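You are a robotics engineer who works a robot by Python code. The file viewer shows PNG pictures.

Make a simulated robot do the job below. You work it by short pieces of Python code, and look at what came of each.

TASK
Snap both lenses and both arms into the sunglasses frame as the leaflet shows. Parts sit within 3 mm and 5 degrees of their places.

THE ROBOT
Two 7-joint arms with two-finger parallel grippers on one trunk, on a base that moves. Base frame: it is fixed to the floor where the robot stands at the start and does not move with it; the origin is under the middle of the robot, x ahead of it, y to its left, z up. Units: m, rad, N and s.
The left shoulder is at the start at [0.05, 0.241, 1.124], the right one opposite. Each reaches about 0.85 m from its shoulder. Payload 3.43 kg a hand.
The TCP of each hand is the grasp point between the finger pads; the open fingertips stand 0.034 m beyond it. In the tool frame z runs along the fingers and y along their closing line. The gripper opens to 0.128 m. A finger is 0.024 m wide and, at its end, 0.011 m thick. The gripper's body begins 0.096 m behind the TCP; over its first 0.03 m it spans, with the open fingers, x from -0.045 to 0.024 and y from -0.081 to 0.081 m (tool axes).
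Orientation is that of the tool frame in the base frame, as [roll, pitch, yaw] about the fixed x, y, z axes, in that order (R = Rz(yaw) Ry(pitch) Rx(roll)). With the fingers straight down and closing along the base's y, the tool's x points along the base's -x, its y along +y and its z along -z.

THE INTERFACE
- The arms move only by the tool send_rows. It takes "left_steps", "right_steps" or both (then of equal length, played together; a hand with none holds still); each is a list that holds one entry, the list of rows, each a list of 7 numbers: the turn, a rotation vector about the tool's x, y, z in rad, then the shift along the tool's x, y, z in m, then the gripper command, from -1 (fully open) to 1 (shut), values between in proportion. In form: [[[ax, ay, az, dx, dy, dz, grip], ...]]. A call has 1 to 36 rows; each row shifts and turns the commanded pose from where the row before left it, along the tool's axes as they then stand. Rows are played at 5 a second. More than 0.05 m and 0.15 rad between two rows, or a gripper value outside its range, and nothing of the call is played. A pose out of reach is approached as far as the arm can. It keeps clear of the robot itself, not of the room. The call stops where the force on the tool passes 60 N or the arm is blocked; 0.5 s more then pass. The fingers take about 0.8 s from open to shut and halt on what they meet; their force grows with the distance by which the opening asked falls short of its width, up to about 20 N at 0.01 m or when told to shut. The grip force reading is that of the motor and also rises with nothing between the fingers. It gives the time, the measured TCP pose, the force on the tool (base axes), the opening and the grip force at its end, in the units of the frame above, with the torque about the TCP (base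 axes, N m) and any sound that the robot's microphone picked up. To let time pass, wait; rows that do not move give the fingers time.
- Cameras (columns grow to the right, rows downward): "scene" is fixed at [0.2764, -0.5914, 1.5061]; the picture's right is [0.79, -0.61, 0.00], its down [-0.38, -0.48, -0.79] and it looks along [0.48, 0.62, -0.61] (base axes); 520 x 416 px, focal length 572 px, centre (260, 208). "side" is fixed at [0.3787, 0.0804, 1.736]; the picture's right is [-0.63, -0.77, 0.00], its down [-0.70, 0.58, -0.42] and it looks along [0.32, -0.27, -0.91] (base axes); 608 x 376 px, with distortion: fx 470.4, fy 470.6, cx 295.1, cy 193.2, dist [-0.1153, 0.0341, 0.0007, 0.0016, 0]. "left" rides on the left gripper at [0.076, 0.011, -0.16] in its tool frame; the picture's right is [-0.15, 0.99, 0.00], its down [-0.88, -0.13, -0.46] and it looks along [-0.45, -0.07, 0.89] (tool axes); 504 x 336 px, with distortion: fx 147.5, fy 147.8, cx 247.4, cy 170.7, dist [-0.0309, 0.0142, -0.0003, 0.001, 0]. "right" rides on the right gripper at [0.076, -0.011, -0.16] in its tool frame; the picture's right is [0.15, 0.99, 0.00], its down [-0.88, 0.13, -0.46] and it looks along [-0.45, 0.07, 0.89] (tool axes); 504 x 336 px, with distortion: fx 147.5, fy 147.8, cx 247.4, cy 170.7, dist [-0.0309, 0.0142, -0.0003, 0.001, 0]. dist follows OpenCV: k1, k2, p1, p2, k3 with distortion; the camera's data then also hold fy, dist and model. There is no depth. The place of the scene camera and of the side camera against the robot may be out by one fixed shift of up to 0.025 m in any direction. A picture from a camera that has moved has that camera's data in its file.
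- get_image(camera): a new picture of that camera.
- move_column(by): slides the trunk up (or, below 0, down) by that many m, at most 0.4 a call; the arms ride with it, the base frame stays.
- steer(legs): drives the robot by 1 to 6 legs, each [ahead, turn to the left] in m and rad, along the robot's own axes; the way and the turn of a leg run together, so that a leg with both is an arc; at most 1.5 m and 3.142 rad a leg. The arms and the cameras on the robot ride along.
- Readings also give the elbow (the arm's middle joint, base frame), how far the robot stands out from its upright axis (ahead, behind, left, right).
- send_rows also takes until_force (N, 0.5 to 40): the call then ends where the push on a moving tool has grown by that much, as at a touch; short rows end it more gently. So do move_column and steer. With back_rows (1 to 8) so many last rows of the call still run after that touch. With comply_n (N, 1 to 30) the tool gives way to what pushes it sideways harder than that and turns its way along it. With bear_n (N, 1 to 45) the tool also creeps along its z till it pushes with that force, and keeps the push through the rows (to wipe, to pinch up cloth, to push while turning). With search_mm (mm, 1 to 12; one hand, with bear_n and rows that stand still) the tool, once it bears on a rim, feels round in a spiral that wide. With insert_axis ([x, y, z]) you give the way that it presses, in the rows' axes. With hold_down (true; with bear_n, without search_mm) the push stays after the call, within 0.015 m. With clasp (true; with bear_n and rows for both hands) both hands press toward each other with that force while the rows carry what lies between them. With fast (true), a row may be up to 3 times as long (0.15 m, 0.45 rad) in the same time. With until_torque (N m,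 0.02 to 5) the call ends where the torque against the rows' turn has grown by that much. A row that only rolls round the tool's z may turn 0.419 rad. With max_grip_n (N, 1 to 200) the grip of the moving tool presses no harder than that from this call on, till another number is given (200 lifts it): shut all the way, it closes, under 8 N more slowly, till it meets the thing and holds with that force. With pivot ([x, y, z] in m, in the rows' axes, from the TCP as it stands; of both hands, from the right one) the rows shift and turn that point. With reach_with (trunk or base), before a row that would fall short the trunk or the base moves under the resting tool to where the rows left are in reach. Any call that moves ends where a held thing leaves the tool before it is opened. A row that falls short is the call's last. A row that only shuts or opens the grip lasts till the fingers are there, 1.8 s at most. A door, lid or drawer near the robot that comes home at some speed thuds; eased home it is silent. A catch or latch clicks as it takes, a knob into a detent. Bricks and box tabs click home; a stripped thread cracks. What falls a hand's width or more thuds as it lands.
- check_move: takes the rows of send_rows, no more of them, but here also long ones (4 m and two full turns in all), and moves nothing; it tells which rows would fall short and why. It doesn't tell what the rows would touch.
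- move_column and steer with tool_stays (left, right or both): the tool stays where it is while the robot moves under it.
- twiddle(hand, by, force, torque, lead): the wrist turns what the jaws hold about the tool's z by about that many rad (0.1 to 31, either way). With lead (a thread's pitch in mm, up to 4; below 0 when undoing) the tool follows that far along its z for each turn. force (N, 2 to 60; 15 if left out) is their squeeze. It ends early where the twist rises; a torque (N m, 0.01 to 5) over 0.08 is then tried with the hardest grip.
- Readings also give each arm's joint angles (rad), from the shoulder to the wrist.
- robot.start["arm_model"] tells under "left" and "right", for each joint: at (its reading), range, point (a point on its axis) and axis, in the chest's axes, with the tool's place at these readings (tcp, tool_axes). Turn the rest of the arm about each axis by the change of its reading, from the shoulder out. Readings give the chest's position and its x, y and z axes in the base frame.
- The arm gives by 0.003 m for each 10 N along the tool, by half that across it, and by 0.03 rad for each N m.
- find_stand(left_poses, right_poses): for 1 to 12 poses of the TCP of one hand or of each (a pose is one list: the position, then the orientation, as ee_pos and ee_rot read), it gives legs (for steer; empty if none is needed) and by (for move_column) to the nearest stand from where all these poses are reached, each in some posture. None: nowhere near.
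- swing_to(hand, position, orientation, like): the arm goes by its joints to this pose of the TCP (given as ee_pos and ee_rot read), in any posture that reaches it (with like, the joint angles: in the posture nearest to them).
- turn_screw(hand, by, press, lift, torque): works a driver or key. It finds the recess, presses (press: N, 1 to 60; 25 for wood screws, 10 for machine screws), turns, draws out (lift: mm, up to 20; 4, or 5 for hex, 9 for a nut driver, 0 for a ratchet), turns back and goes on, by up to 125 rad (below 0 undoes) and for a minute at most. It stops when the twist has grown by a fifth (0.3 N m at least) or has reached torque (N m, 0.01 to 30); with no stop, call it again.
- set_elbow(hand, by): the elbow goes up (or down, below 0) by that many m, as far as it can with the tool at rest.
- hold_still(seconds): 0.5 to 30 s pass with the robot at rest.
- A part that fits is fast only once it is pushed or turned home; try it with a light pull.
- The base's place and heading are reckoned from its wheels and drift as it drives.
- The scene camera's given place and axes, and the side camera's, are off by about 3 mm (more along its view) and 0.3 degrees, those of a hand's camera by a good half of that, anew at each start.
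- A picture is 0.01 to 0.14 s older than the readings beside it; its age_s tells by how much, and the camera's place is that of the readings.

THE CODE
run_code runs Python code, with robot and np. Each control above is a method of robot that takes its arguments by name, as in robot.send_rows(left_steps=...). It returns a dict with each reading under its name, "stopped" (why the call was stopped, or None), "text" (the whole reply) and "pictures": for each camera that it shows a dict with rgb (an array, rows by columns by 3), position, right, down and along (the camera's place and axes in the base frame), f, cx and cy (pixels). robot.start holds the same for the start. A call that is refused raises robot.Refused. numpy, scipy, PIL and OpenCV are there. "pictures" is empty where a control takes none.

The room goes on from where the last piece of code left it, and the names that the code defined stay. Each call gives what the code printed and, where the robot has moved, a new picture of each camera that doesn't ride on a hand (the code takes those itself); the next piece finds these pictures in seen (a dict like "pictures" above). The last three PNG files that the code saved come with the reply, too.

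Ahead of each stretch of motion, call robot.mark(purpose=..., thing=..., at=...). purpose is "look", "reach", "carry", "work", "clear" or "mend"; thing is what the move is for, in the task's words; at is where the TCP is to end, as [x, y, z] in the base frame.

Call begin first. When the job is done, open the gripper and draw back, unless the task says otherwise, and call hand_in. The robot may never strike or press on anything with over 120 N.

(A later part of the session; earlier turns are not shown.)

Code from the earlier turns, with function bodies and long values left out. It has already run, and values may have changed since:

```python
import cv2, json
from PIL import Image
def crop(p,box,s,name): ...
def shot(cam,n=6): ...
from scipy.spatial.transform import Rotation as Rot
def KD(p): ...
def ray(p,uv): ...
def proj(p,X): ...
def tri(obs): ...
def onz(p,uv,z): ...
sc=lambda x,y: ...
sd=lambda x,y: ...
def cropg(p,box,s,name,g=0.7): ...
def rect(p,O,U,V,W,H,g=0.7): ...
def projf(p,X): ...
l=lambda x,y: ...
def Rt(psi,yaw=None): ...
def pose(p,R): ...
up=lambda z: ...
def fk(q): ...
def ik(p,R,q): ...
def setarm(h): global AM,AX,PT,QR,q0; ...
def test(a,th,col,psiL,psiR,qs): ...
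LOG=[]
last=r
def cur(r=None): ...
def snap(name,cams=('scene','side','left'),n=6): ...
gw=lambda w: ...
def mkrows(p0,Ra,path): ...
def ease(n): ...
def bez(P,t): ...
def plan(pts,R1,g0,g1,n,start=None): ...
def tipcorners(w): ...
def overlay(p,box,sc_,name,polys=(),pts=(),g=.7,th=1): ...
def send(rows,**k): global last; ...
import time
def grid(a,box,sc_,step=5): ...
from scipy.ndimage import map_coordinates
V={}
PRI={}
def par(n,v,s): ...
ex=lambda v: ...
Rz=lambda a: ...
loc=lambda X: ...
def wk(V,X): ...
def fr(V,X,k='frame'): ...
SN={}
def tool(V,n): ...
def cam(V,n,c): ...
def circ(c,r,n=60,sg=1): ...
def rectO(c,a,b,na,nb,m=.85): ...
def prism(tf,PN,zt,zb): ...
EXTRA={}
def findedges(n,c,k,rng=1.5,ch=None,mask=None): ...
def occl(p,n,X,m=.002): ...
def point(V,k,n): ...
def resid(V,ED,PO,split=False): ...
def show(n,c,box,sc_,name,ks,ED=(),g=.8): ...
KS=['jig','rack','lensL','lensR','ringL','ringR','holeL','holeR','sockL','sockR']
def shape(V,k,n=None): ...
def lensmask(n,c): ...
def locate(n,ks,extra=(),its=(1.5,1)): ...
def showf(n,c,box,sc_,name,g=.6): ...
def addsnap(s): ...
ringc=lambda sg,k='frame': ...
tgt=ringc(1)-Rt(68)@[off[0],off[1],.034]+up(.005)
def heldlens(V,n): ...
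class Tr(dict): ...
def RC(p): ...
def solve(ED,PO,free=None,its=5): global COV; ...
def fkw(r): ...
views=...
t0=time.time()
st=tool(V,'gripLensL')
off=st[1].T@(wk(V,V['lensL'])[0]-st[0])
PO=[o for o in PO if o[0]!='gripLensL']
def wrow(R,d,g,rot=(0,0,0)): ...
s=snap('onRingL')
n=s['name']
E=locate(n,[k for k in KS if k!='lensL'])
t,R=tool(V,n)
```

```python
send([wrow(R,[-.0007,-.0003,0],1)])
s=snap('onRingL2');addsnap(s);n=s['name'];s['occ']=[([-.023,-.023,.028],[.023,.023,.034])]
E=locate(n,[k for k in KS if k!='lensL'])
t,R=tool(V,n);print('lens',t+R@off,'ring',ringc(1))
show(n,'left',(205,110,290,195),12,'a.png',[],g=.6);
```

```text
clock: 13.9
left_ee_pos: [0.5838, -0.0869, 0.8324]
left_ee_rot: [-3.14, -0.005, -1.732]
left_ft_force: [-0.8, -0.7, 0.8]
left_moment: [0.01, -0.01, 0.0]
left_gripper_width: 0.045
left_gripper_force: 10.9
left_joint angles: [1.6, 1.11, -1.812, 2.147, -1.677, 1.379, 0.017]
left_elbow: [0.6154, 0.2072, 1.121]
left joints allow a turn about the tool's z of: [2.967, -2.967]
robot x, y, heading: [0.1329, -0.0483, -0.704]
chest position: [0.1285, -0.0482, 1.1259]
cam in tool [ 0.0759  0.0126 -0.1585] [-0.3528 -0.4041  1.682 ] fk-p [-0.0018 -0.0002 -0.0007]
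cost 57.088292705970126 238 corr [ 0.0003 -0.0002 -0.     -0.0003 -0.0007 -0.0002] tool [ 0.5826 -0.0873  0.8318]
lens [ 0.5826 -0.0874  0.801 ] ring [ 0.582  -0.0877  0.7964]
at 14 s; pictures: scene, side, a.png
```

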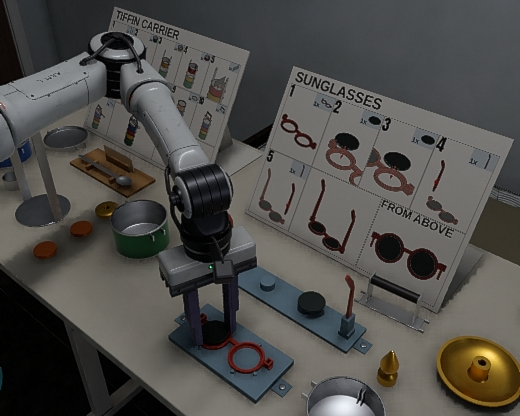

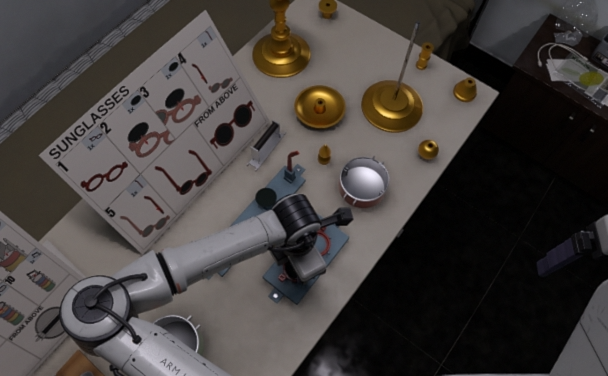

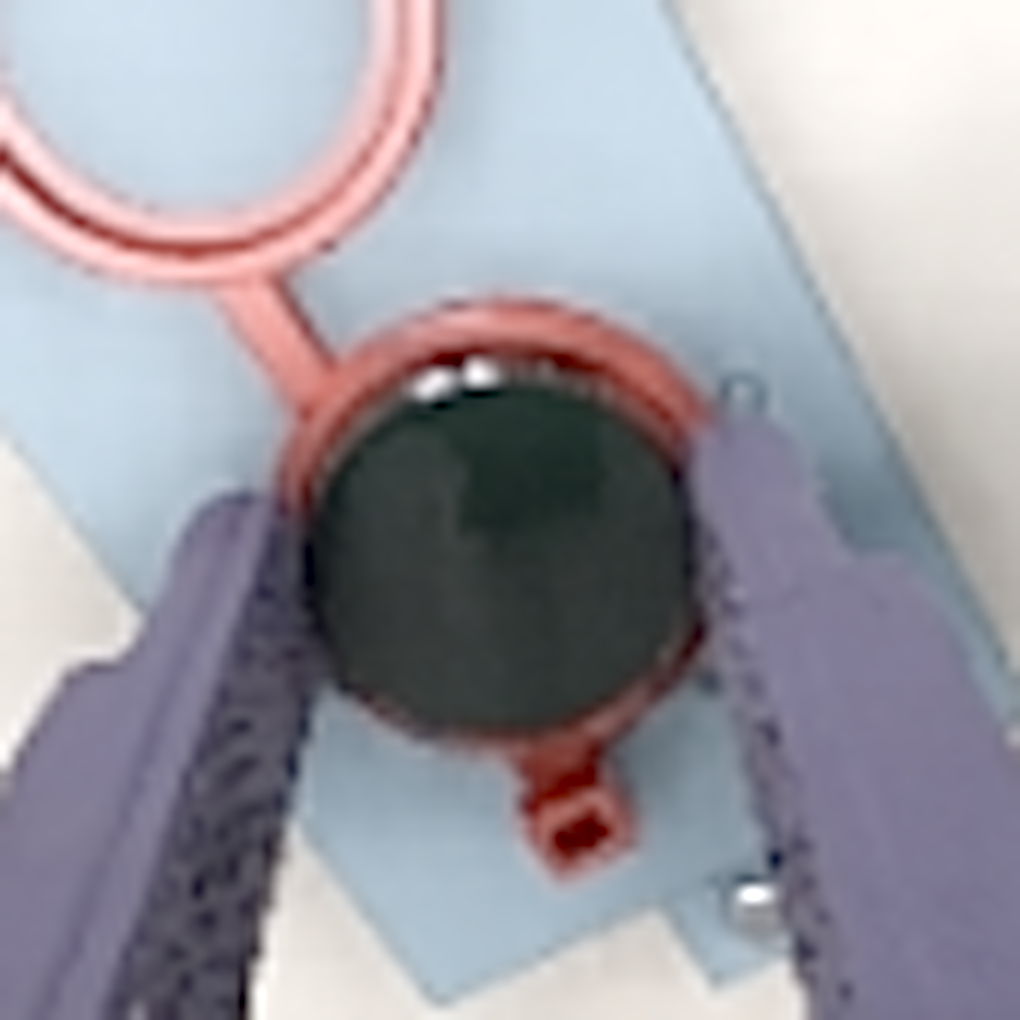

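```python
print(robot.get_image(camera='left').keys())
s=snap('onRingL3');addsnap(s);n=s['name'];s['occ']=[([-.023,-.023,.028],[.023,.023,.034])]
print(s['left']['position'],SN['onRingL2']['left']['position'],SN['onRingL']['left']['position'])
E=locate(n,[k for k in KS if k!='lensL'])
t,R=tool(V,n);print('lens',t+R@off,'ring',ringc(1))
# bore radius from radial profile of the empty ring
p=cam(V,n,'left');a=np.linspace(0,2*np.pi,90)
for half,nm in[(np.sin(a)>.5,'inner wall seen'),(np.sin(a)<-.5,'other')]:
    print(nm,[(round(r_*1000,1),int(map_coordinates(p['f32'][...,1],(projf(p,fr(V,np.c_[r_*np.cos(a),r_*np.sin(a)-V['ring'][0],a*0+.0075]))[half][:,::-1]-.5).T,order=3).mean())) for r_ in np.arange(.019,.030,.0005)])
```

```text
dict_keys(['stopped', 'text', 'taken', 'pictures'])
cam in tool [ 0.0759  0.0126 -0.1585] [-0.3528 -0.4041  1.682 ] fk-p [-0.0018 -0.0002 -0.0007]
[ 0.5591 -0.159   0.9913] [ 0.5591 -0.159   0.9913] [ 0.559  -0.159   0.9913]
cost 55.151222773106845 235 corr [ 0.0003 -0.0002 -0.     -0.0003 -0.0008 -0.0002] tool [ 0.5826 -0.0873  0.8318]
lens [ 0.5826 -0.0874  0.801 ] ring [ 0.582  -0.0877  0.7964]
inner wall seen [(np.float64(19.0), 126), (np.float64(19.5), 123), (np.float64(20.0), 124), (np.float64(20.5), 126), (np.float64(21.0), 130), (np.float64(21.5), 130), (np.float64(22.0), 121), (np.float64(22.5), 99), (np.float64(23.0), 73), (np.float64(23.5), 56), (np.float64(24.0), 61), (np.float64(24.5), 86), (np.float64(25.0), 115), (np.float64(25.5), 131), (np.float64(26.0), 129), (np.float64(26.5), 111), (np.float64(27.0), 90), (np.float64(27.5), 81), (np.float64(28.0), 89), (np.float64(28.5), 104), (np.float64(29.0), 116), (np.float64(29.5), 119)]
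other [(np.float64(19.0), 129), (np.float64(19.5), 132), (np.float64(20.0), 143), (np.float64(20.5), 157), (np.float64(21.0), 164), (np.float64(21.5), 163), (np.float64(22.0), 153), (np.float64(22.5), 125), (np.float64(23.0), 81), (np.float64(23.5), 49), (np.float64(24.0), 64), (np.float64(24.5), 116), (np.float64(25.0), 161), (np.float64(25.5), 176), (np.float64(26.0), 169), (np.float64(26.5), 146), (np.float64(27.0), 112), (np.float64(27.5), 90), (np.float64(28.0), 93), (np.float64(28.5), 110), (np.float64(29.0), 122), (np.float64(29.5), 125)]
at 14 s; pictures: none, as the robot has not moved
```

```python
g=gw(.053)
send([wrow(R,[0,0,.0002],1),wrow(R,[0,0,0],g),wrow(R,[0,0,0],g),wrow(R,[0,0,.007],g)])
s=snap('relL');addsnap(s);n=s['name']
E=locate(n,['jig','rack','lensR','ringR','holeR','sockL','sockR','ringL'])
par('seatL',[0,V['ring'][0],.006],.002);par('seatR',[0,-V['ring'][0],.006],.002)
EXTRA['lenSL']=lambda V,n:prism(lambda X:fr(V,X),circ(V['seatL'],.0226),V['seatL'][2],V['seatL'][2]-.0001)
EXTRA['lenSR']=lambda V,n:prism(lambda X:fr(V,X),circ(V['seatR'],.0226),V['seatR'][2],V['seatR'][2]-.0001)
show(n,'left',(205,110,290,195),12,'a.png',['lenSL'],g=.6);show(n,'scene',(180,295,255,360),14,'b.png',['lenSL'],g=.6);
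```

```text
clock: 15.3
left_ee_pos: [0.5821, -0.0871, 0.8396]
left_ee_rot: [-3.14, -0.005, -1.732]
left_ft_force: [0.0, 0.1, -0.7]
left_moment: [0.0, 0.04, -0.02]
left_gripper_width: 0.053
left_gripper_force: 0.0
left_joint angles: [1.613, 1.115, -1.801, 2.155, -1.663, 1.395, 0.017]
left_elbow: [0.6145, 0.2101, 1.1312]
left joints allow a turn about the tool's z of: [2.967, -2.967]
robot x, y, heading: [0.1329, -0.0483, -0.704]
chest position: [0.1284, -0.0482, 1.1259]
cam in tool [ 0.0753  0.0108 -0.1588] [-0.352  -0.4028  1.6839] fk-p [-0.0005  0.0002 -0.0005]
cost 54.761210369540045 263 corr [ 0.0004 -0.0001 -0.0003 -0.     -0.0002  0.0002] tool [ 0.5821 -0.087   0.839 ]
at 15 s; pictures: scene, side, a.png, b.png
```

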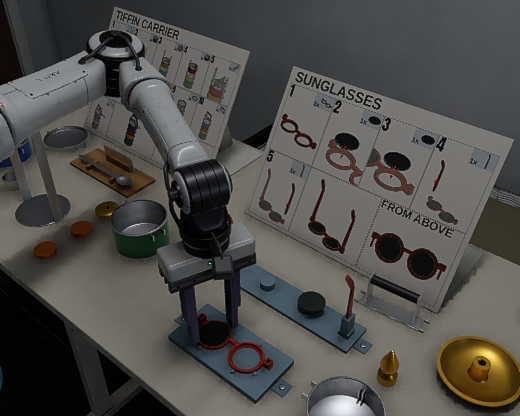

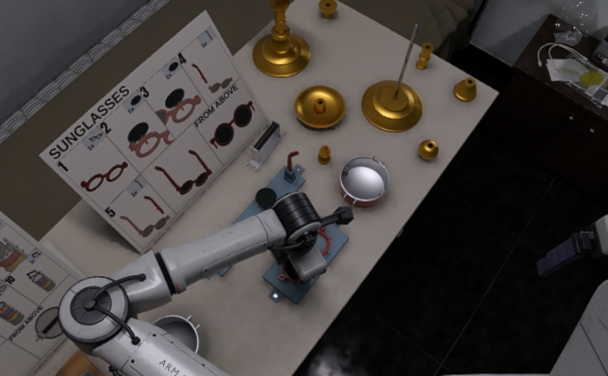

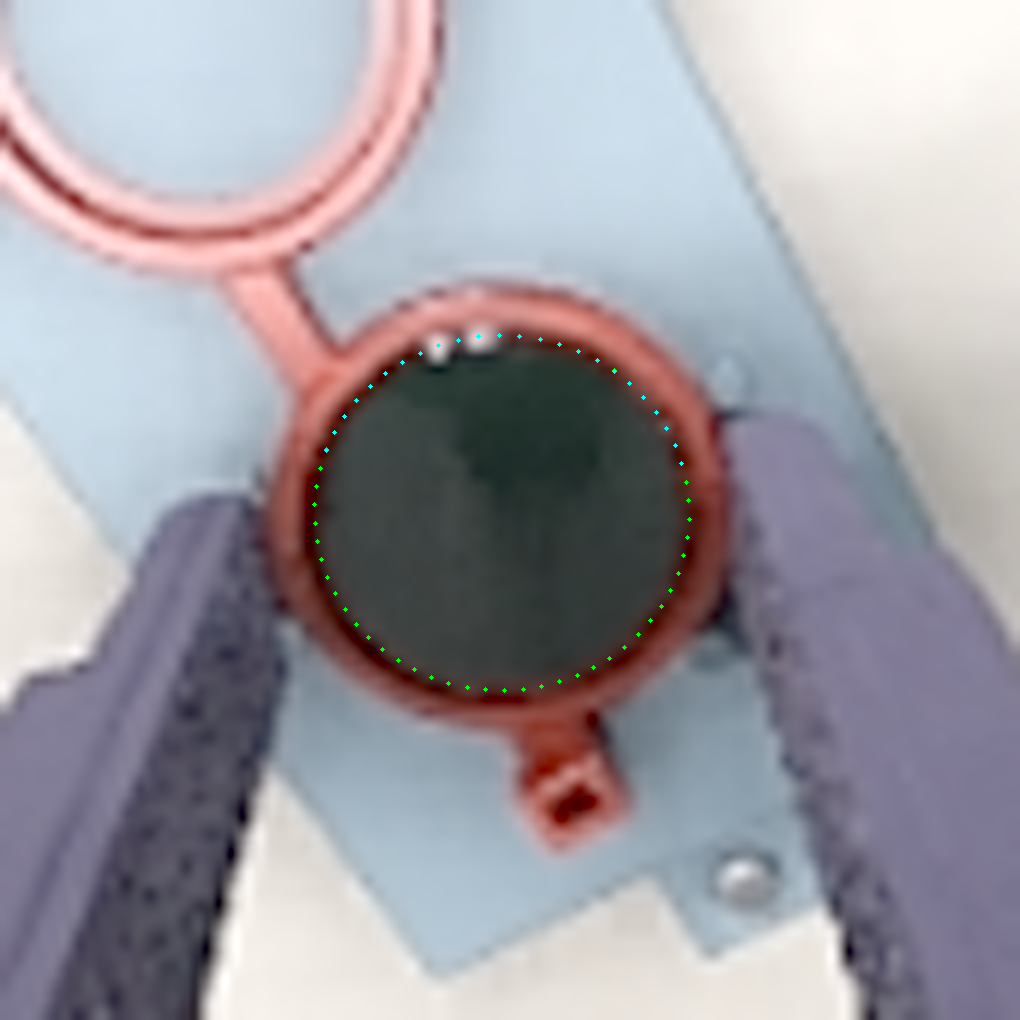

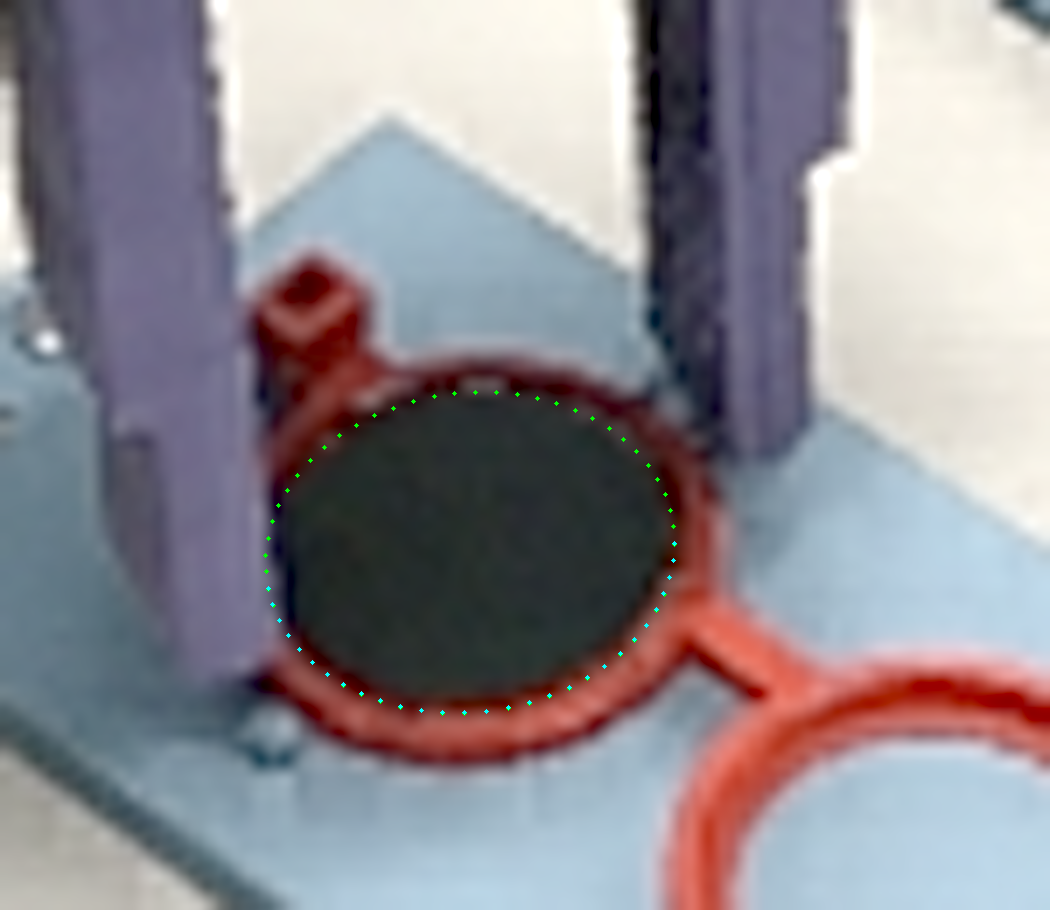

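```python
t,R=tool(V,'relL');g=gw(.005)
robot.mark(purpose='work',thing='left lens',at=[.582,-.0877,.829])
send([wrow(R,[0,0,0],g),wrow(R,[0,-.0006,-.004],g),wrow(R,[0,0,-.003],g)]+[wrow(R,[0,0,-.0015],g)]*8,until_force=18)
```

```text
clock: 19.4
left_ee_pos: [0.5817, -0.0876, 0.831]
left_ee_rot: [-3.139, -0.005, -1.735]
left_ft_force: [-1.5, 0.0, 2.7]
left_moment: [0.06, 0.0, 0.02]
left_gripper_width: 0.0055
left_gripper_force: 0.0
left_joint angles: [1.59, 1.107, -1.803, 2.145, -1.682, 1.382, 0.021]
left_elbow: [0.618, 0.2051, 1.1267]
left joints allow a turn about the tool's z of: [2.967, -2.967]
robot x, y, heading: [0.1329, -0.0484, -0.704]
chest position: [0.1282, -0.0482, 1.1257]
heard: snap
stopped in row 10 (left hand): the force on the tool changed by as much as was asked; the commanded pose now lies on the row's line, as far along as the tool got
at 19 s; pictures: scene, side
```

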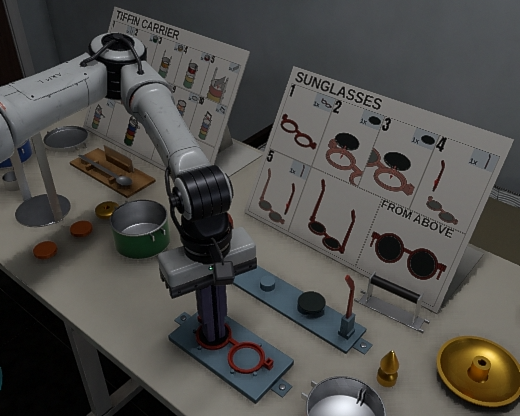

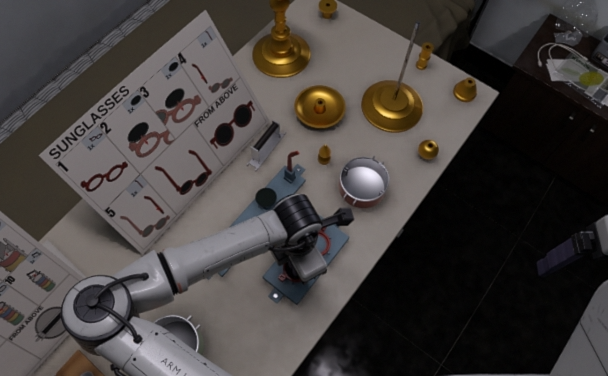

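```python
s=snap('pressL');addsnap(s);n=s['name']
E=locate(n,['jig','rack','lensR','ringR','holeR','sockR','ringL'])
st=tool(V,n);st=(st[0]-up(.0006),st[1]);YAW=V['work'][3]
tgt=wk(V,[*V['lensR'],0])[0];tgt[2]=0.8345
robot.mark(purpose='reach',thing='right lens',at=[float(t) for t in tgt])
rows=plan([st[0]+up(.06),(st[0]+tgt)/2+up(.07),tgt+up(.075),tgt+up(.04),tgt],Rt(68),gw(.005),gw(.06),13,start=st)
for i,r_ in enumerate(rows): r_[6]=gw(np.interp(i,[0,5],[.005,.06]))
print(robot.check_move(left_steps=[rows])['text'])
send(rows);print(tgt)
s=snap('atLensR');addsnap(s);n=s['name']
E=locate(n,['jig','rack','lensR','ringR','holeR','sockR','sockL','ringL'])
t,R=tool(V,n);print('lens in tool',R.T@(wk(V,[*V['lensR'],V['lensL'][2]])[0]-t))
show(n,'left',(140,0,420,210),5,'a.png',KS,E);showf(n,'scene',(275,275,350,330),14,'b.png');
```

```text
cam in tool [ 0.0758  0.0104 -0.1584] [-0.3508 -0.4049  1.6826] fk-p [ 0.0002 -0.0005 -0.0001]
cost 54.886388745237376 257 corr [ 0.0005 -0.0003 -0.     -0.0002 -0.0009 -0.0015] tool [ 0.5824 -0.0882  0.8309]
max row 0.001 0.0285
every row is in reach
clock: 22.4
left_ee_pos: [0.7425, -0.1323, 0.8347]
left_ee_rot: [3.135, -0.003, -1.727]
left_ft_force: [0.4, -0.2, 0.0]
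left_moment: [0.01, -0.01, -0.02]
left_gripper_width: 0.0595
left_gripper_force: 0.2
left_joint angles: [1.552, 0.894, -1.728, 1.436, -1.552, 1.4, -0.48]
left_elbow: [0.6322, 0.1414, 1.1241]
left joints allow a turn about the tool's z of: [2.443, -3.491]
robot x, y, heading: [0.1329, -0.0483, -0.704]
chest position: [0.1293, -0.0488, 1.1297]
[ 0.7433 -0.1331  0.8345]
cam in tool [ 0.0758  0.0109 -0.1578] [-0.35   -0.4062  1.6821] fk-p [ 0.0006 -0.0007  0.0008]
cost 49.60134357313271 321 corr [ 0.      0.0002 -0.001  -0.0001 -0.0013 -0.0009] tool [ 0.743  -0.1327  0.8343]
lens in tool [ 0.0003 -0.0005  0.0309]
at 22 s; pictures: scene, side, a.png, b.png
```

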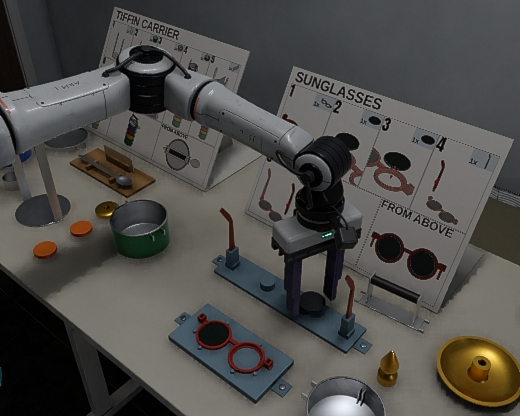

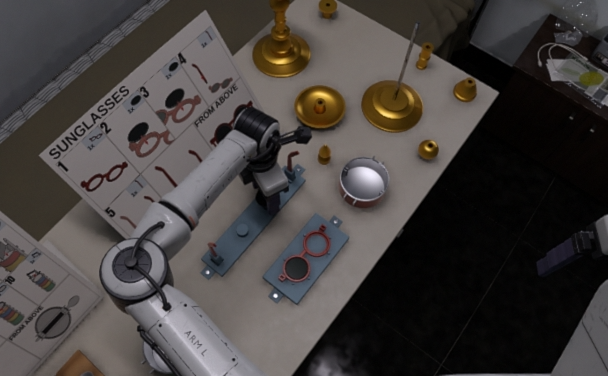

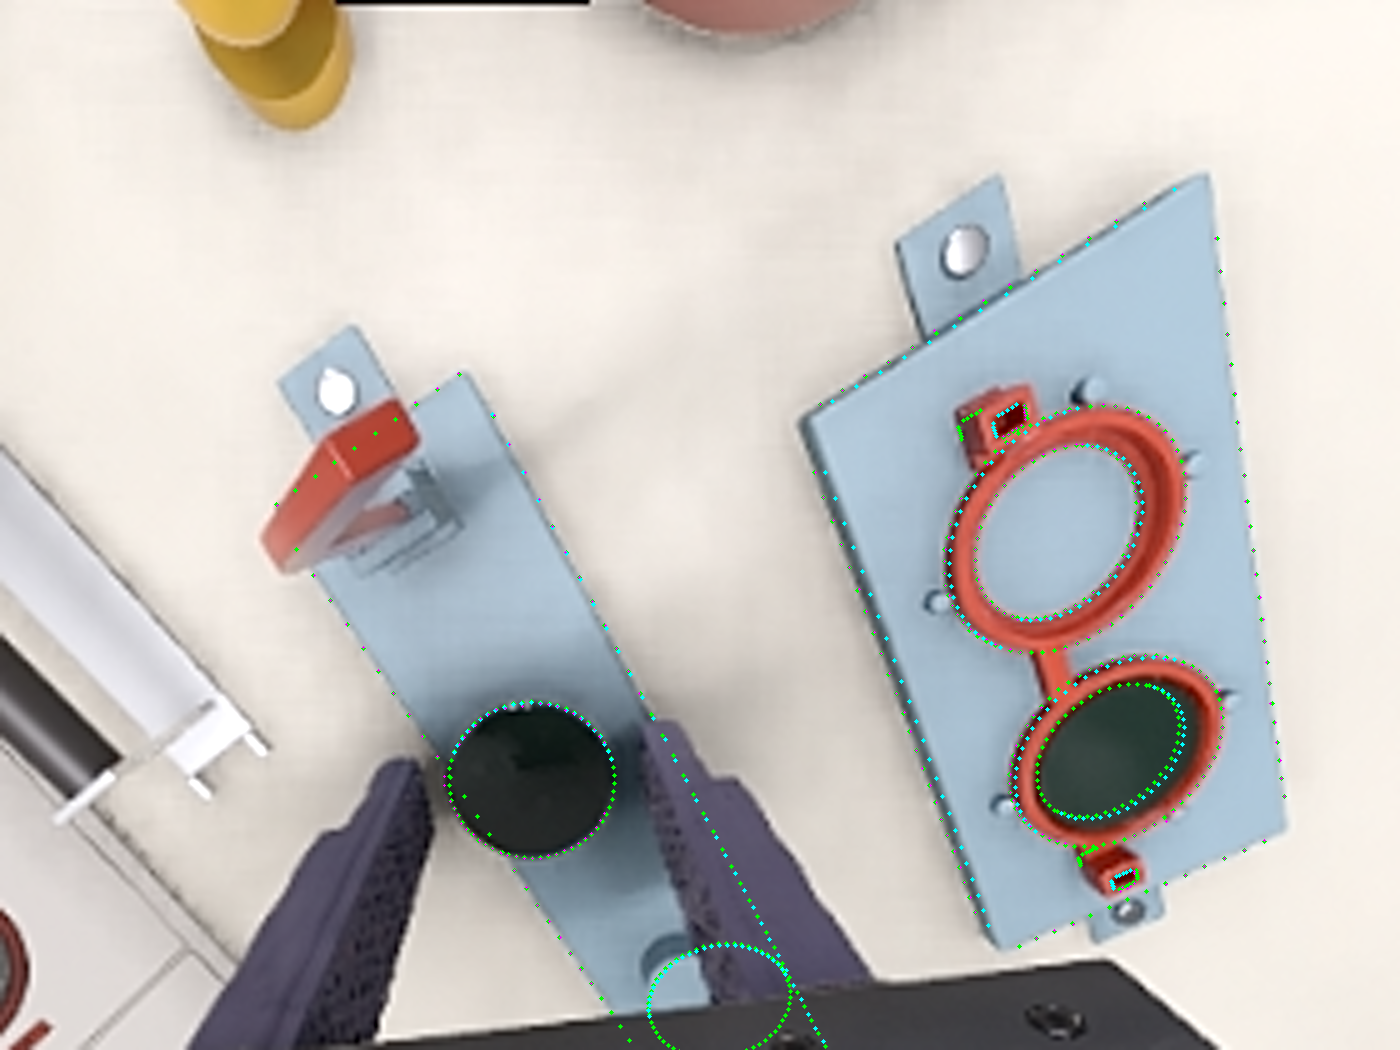

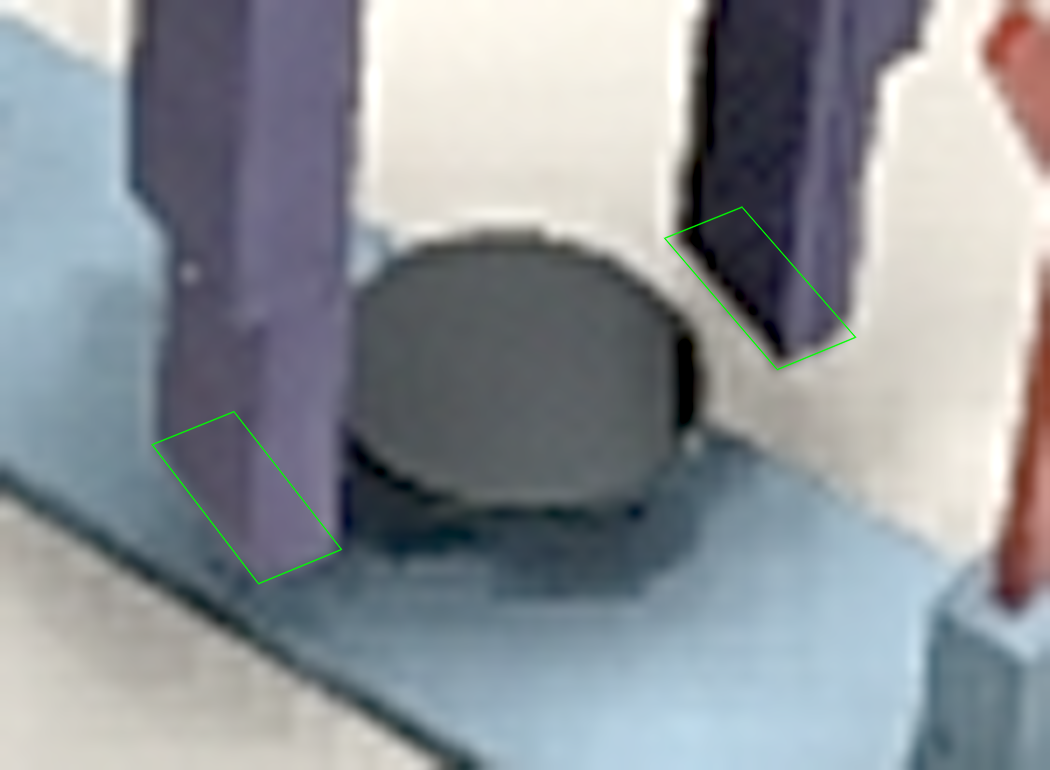

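```python
send([[0,0,0,0,0,0,1]],max_grip_n=12)
assert .043<last['left_gripper_width']<.047
st=tool(V,'atLensR')
tgt=ringc(-1)+up(.034+.005)
robot.mark(purpose='carry',thing='right lens',at=[float(t) for t in tgt-up(.004)])
cmd=(np.array([.7433,-.1331,.8345]),Rt(68))
send(plan([st[0]+up(.05),tgt+up(.06),tgt],Rt(68),1,1,11,start=cmd));print(tgt)
s=snap('overRingR');addsnap(s);n=s['name'];s['occ']=[([-.023,-.023,.028],[.023,.023,.034])]
E=locate(n,['jig','rack','ringR','sockR','sockL','ringL'])
par('held',[.0003,0,.0309],[.002,.002,.0005]);off=V['held']
t,R=tool(V,n);print('lens',t+R@off,'ring',ringc(-1))
show(n,'left',(205,110,290,195),14,'a.png',['lenH','ringR'],g=.6);show(n,'scene',(210,318,285,383),16,'b.png',['lenH','ringR'],g=.6);show(n,'left',(60,0,360,210),4,'c.png',KS,E);
```

```text
clock: 23.4
left_ee_pos: [0.7424, -0.1323, 0.8346]
left_ee_rot: [3.135, -0.003, -1.727]
left_ft_force: [-0.3, -0.2, 0.2]
left_mean force: [0.01, 0.0, -0.05]
left_moment: [-0.01, -0.02, 0.02]
left_gripper_width: 0.0448
left_gripper_force: 11.4
left_joint angles: [1.552, 0.894, -1.728, 1.436, -1.552, 1.4, -0.48]
left_elbow: [0.6322, 0.1414, 1.1241]
left joints allow a turn about the tool's z of: [2.443, -3.491]
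robot x, y, heading: [0.1329, -0.0483, -0.704]
chest position: [0.1292, -0.0488, 1.1297]
max row 0.0 0.026
clock: 26.1
left_ee_pos: [0.5953, -0.1528, 0.8353]
left_ee_rot: [3.135, -0.003, -1.727]
left_ft_force: [0.3, -0.5, 0.3]
left_moment: [0.01, -0.01, -0.04]
left_gripper_width: 0.0447
left_gripper_force: 11.7
left_joint angles: [1.581, 0.892, -1.766, 1.934, -1.625, 1.391, 0.023]
left_elbow: [0.6323, 0.1403, 1.1223]
left joints allow a turn about the tool's z of: [2.967, -2.967]
robot x, y, heading: [0.1329, -0.0483, -0.704]
chest position: [0.129, -0.0487, 1.1259]
[ 0.5971 -0.1531  0.8354]
cam in tool [ 0.0761  0.0097 -0.1583] [-0.3507 -0.4062  1.6827] fk-p [ 0.0011 -0.0007 -0.0013]
cost 24.363569373418212 108 corr [ 0.0004  0.0006  0.0003  0.0003 -0.0008 -0.0001] tool [ 0.5966 -0.1528  0.8346]
lens [ 0.5964 -0.1531  0.8037] ring [ 0.5971 -0.1531  0.7964]
at 26 s; pictures: scene, side, a.png, b.png, c.png
```

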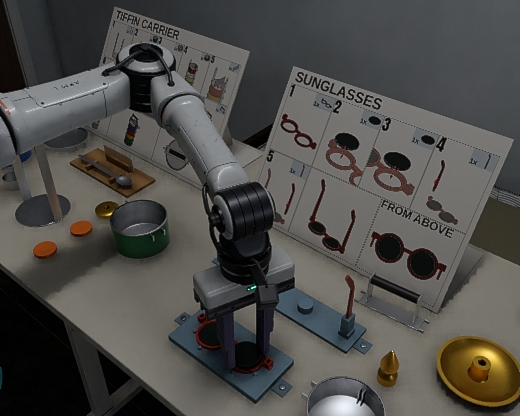

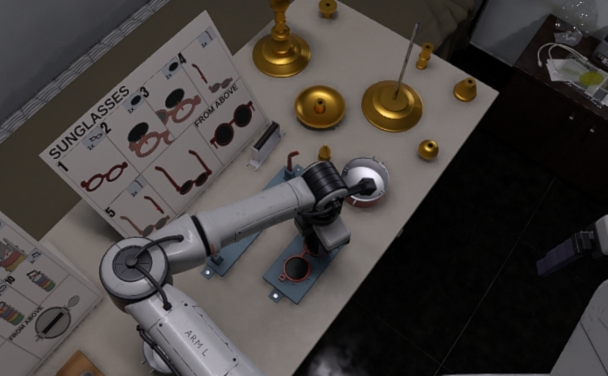

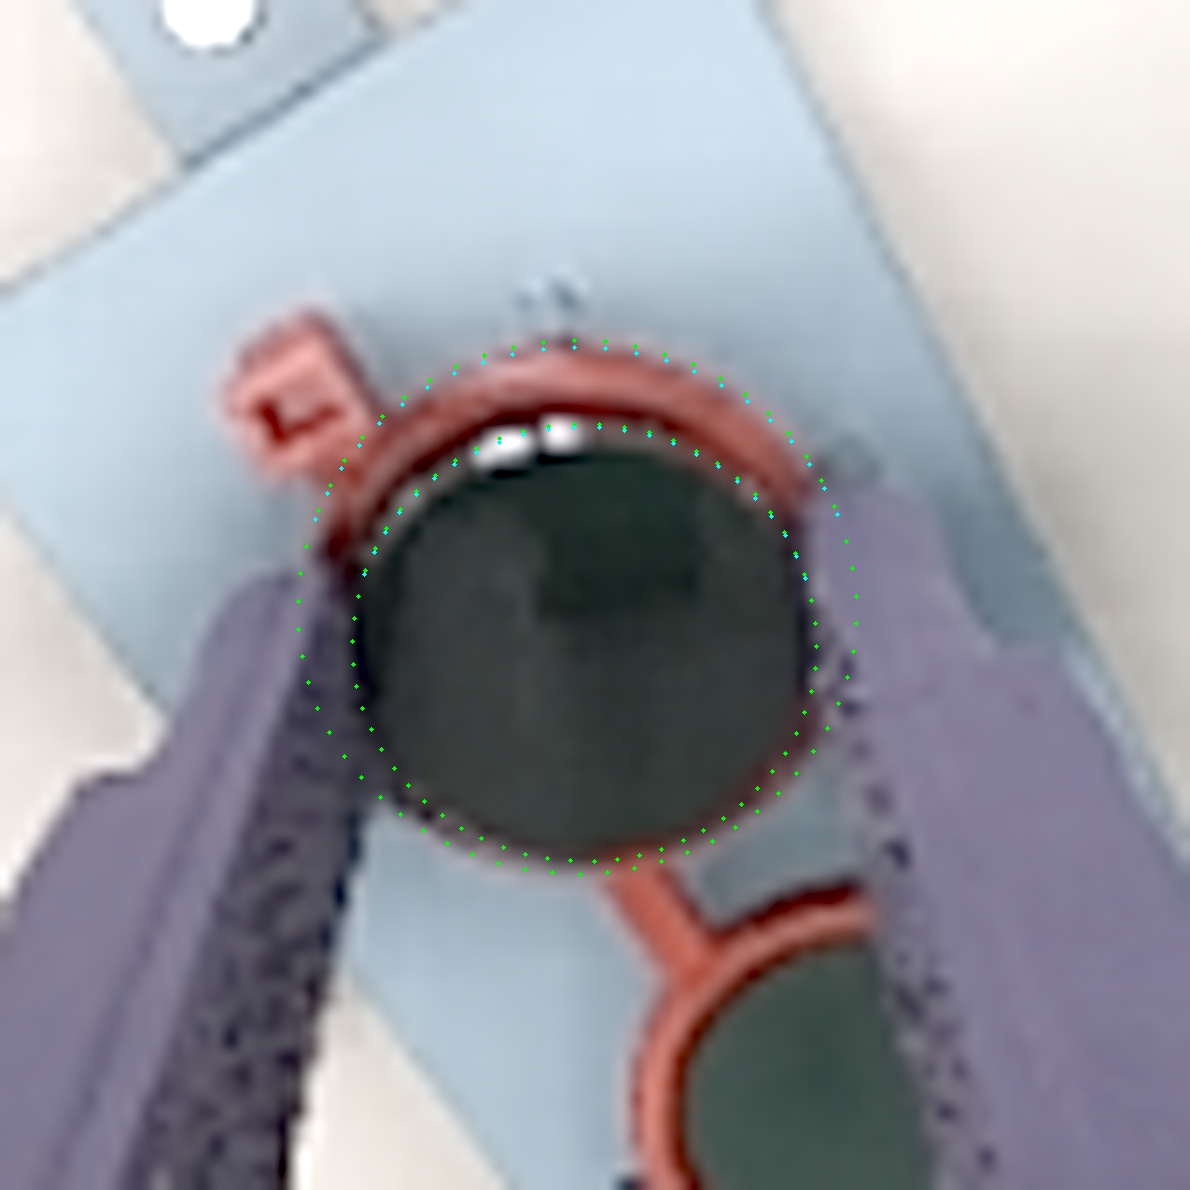

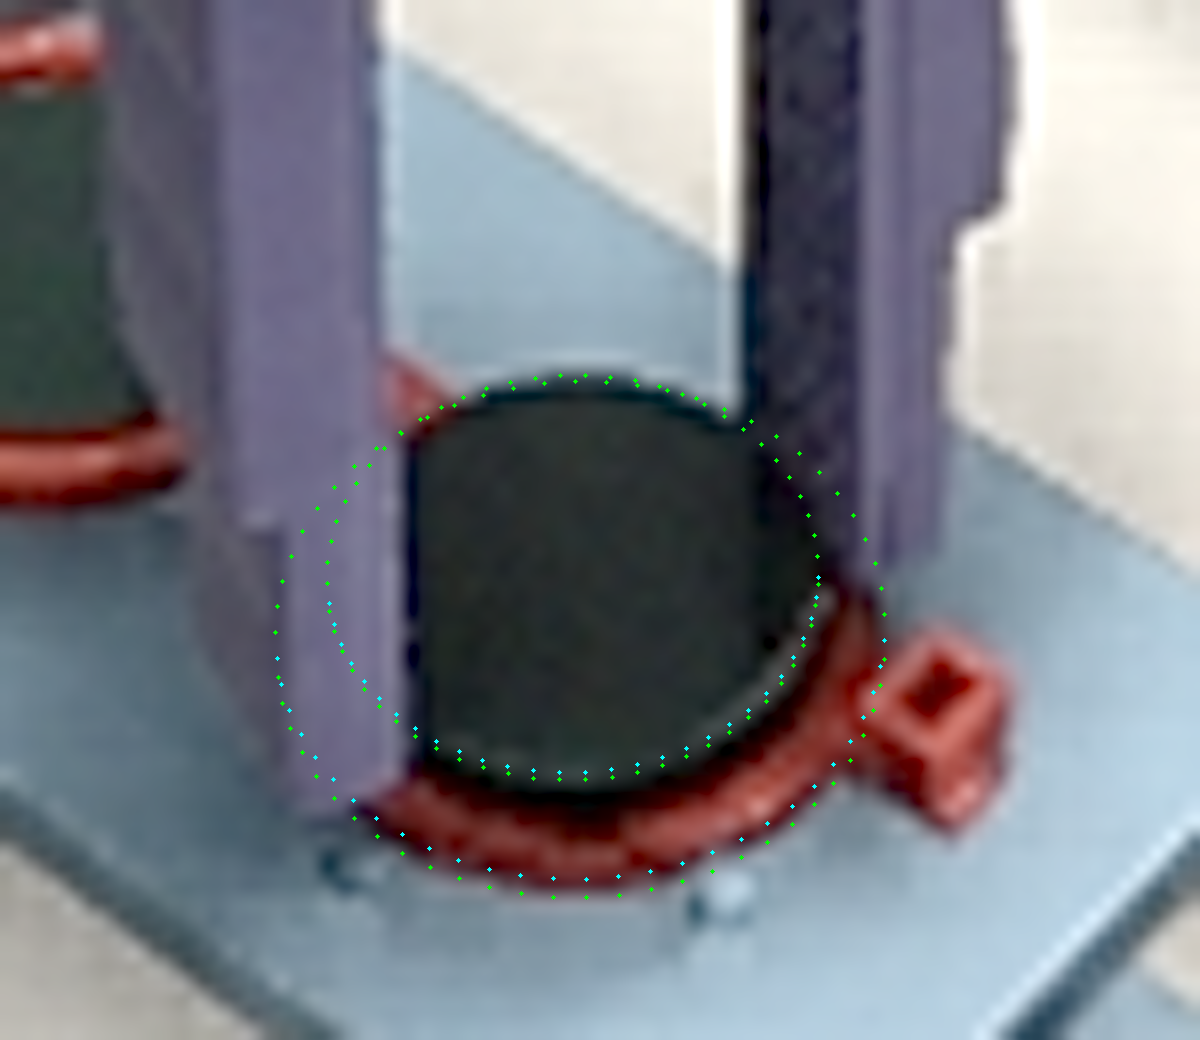

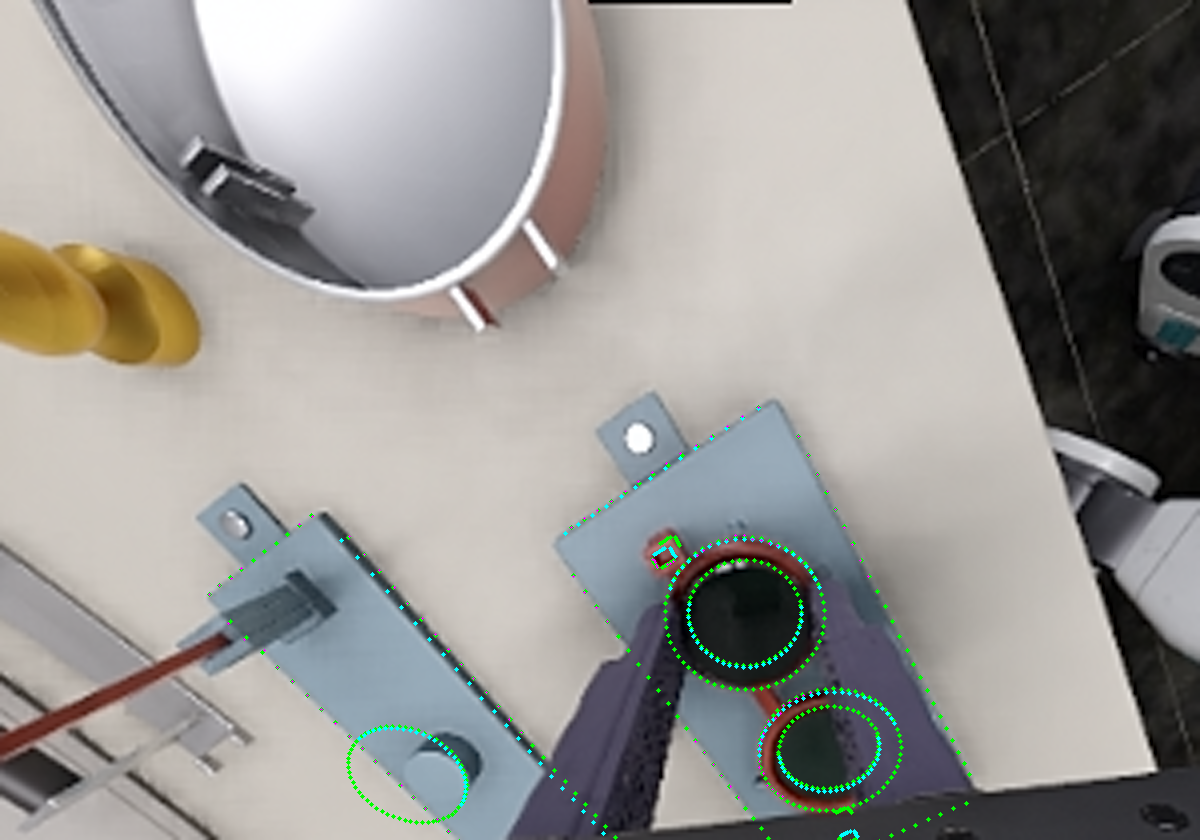

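```python
t,R=tool(V,'overRingR')
send([wrow(R,[0,0,-.002],1)]+[wrow(R,[0,0,-.001],1)]*4,until_force=2.0)
s=snap('onRingR');addsnap(s);n=s['name'];s['occ']=[([-.023,-.023,.028],[.023,.023,.034])]
E=locate(n,['jig','rack','ringR','sockR','sockL','ringL'])
t,R=tool(V,n);d=t+R@off-ringc(-1);print('offset',d)
if np.linalg.norm(d[:2])<.0009:
    g=gw(.053)
    send([wrow(R,[0,0,.0002],1),wrow(R,[0,0,0],g),wrow(R,[0,0,0],g),wrow(R,[0,0,.007],g)])
    s=snap('relR');addsnap(s);n=s['name']
    E=locate(n,['jig','rack','ringR','sockR','ringL'])
show(n,'left',(205,110,290,195),10,'a.png',['lenSR'],g=.6);show(n,'scene',(210,318,285,383),12,'b.png',['lenSR'],g=.6);
```

```text
clock: 27.6
left_ee_pos: [0.5964, -0.1525, 0.8322]
left_ee_rot: [3.135, -0.003, -1.727]
left_ft_force: [0.7, -0.9, 1.7]
left_moment: [0.02, -0.06, -0.01]
left_gripper_width: 0.0447
left_gripper_force: 11.1
left_joint angles: [1.576, 0.892, -1.768, 1.93, -1.63, 1.388, 0.023]
left_elbow: [0.6353, 0.1424, 1.121]
left joints allow a turn about the tool's z of: [2.967, -2.967]
robot x, y, heading: [0.1329, -0.0483, -0.704]
chest position: [0.129, -0.0486, 1.1259]
stopped in row 5 (left hand): the force on the tool changed by as much as was asked; the commanded pose now lies on the row's line, as far along as the tool got
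cam in tool [ 0.0753  0.0104 -0.1595] [-0.3504 -0.4073  1.6827] fk-p [ 0.0012 -0.0004 -0.0007]
cost 22.735431224063312 108 corr [-0.0007  0.      0.0002 -0.0001 -0.     -0.0011] tool [ 0.5967 -0.1528  0.8319]
offset [-0.0006  0.      0.0046]
clock: 29.0
left_ee_pos: [0.5964, -0.1526, 0.8387]
left_ee_rot: [3.135, -0.003, -1.727]
left_ft_force: [0.9, -0.7, 0.5]
left_moment: [-0.03, 0.02, 0.01]
left_gripper_width: 0.0531
left_gripper_force: 0.1
left_joint angles: [1.587, 0.895, -1.759, 1.936, -1.618, 1.401, 0.021]
left_elbow: [0.6323, 0.142, 1.1254]
left joints allow a turn about the tool's z of: [2.967, -2.967]
robot x, y, heading: [0.1329, -0.0483, -0.704]
chest position: [0.1289, -0.0486, 1.1259]
cam in tool [ 0.0754  0.0099 -0.1593] [-0.351  -0.4044  1.6808] fk-p [ 0.0005 -0.0004 -0.0002]
cost 27.63027840376086 140 corr [-0.0003  0.0008  0.0003  0.0003 -0.0007 -0.0001] tool [ 0.5965 -0.1522  0.8388]
at 29 s; pictures: scene, side, a.png, b.png
```

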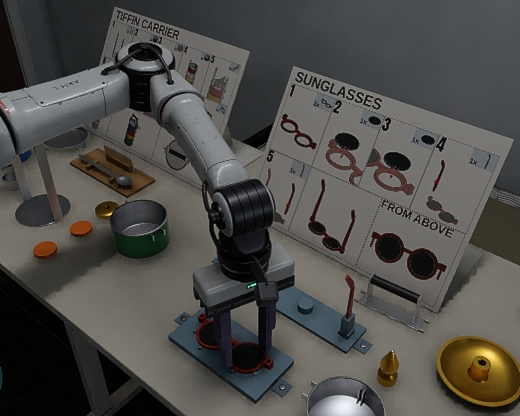

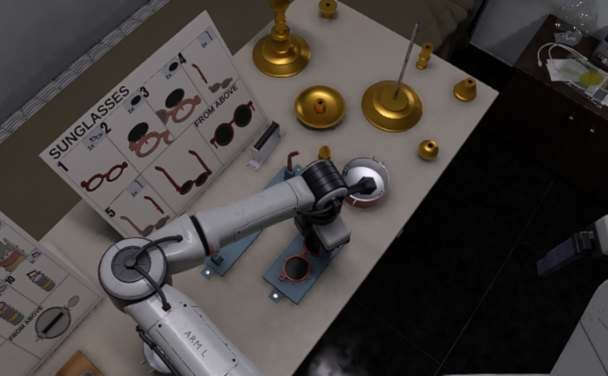

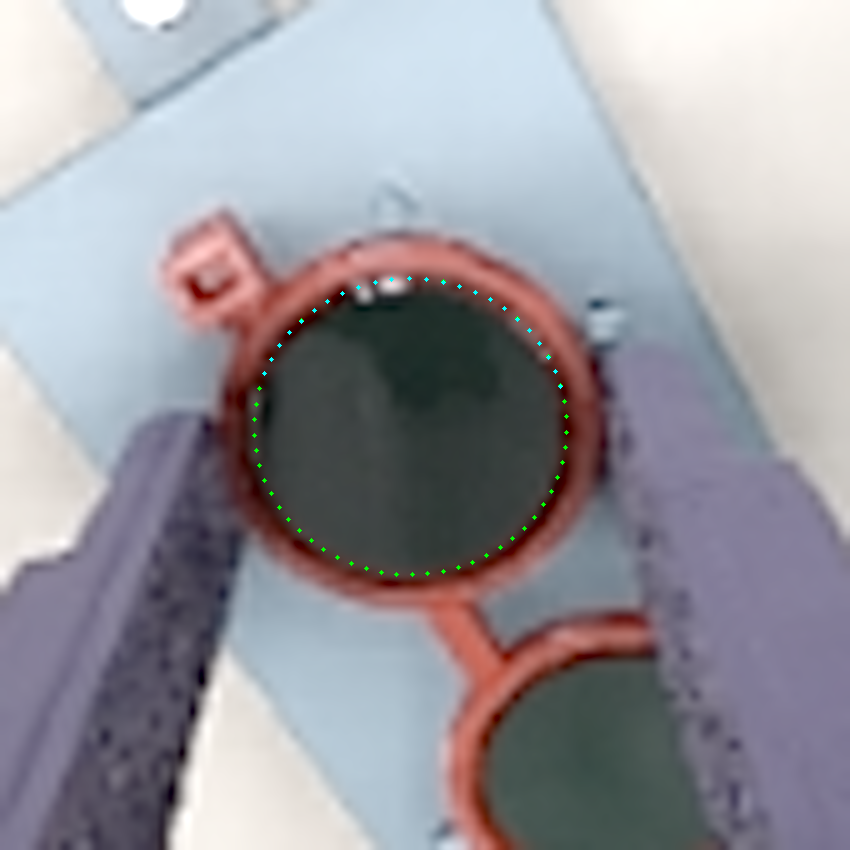

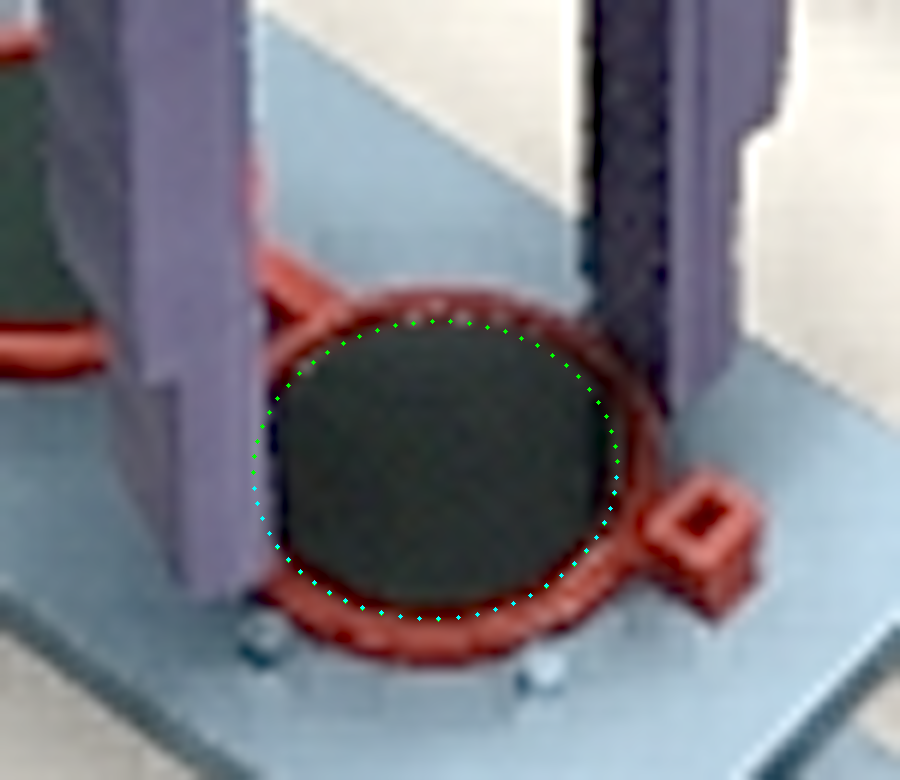

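```python
t,R=tool(V,'relR');g=gw(.005)
robot.mark(purpose='work',thing='right lens',at=[.597,-.153,.830])
send([wrow(R,[0,0,0],g),wrow(R,[.0003,-.0006,-.004],g),wrow(R,[0,0,-.003],g)]+[wrow(R,[0,0,-.0015],g)]*8,until_force=18)
s=snap('pressR');addsnap(s);n=s['name']
E=locate(n,['jig','rack','ringR','sockR'])
# temple side views rectified into their own planes
def temple_view(n,c,sg,half=.0):
    p=cam(V,n,c);O=wk(V,[.14-.035,sg*.12+half,.15])[0]
    return rect(p,O,wk(V,[.14+.025,sg*.12+half,.15])[0]-O,up(-.16),360,960)
ims=[temple_view('0','scene',1),temple_view('0','scene',-1),temple_view('stand','left',1),temple_view('aboveLensL','left',-1)]
a=np.ascontiguousarray(np.hstack(ims))
for i in range(4):cv2.line(a,(360*i+210,0),(360*i+210,960),(0,255,0),1)
for z in range(0,150,10):cv2.putText(a,str(z),(0,int((150-z)*6)+4),0,.4,(0,0,255),1);cv2.line(a,(25,(150-z)*6),(40,(150-z)*6),(0,0,255),1)
Image.fromarray(a).save('a.png');print(V['p_tipL'],V['p_tipR'])
```

```text
clock: 33.5
left_ee_pos: [0.5982, -0.1538, 0.8303]
left_ee_rot: [3.138, 0.003, -1.727]
left_ft_force: [1.1, 0.4, 3.7]
left_moment: [-0.01, -0.04, -0.03]
left_gripper_width: 0.0049
left_gripper_force: 0.4
left_joint angles: [1.569, 0.887, -1.761, 1.925, -1.637, 1.393, 0.024]
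left_elbow: [0.632, 0.1411, 1.1222]
left joints allow a turn about the tool's z of: [2.967, -2.967]
robot x, y, heading: [0.1329, -0.0484, -0.704]
chest position: [0.1288, -0.0486, 1.1258]
heard: snap
stopped in row 11 (left hand): the force on the tool changed by as much as was asked; the commanded pose now lies on the row's line, as far along as the tool got
cam in tool [ 0.0753  0.0106 -0.1598] [-0.35   -0.4032  1.6827] fk-p [ 0.0003 -0.0004  0.0006]
cost 26.34594000040697 119 corr [-0.0008  0.0007  0.0003 -0.0004 -0.     -0.002 ] tool [ 0.5977 -0.1534  0.831 ]
[0.118  0.1197 0.1385] [ 0.1189 -0.1203  0.1375]
at 33 s; pictures: scene, side, a.png
```

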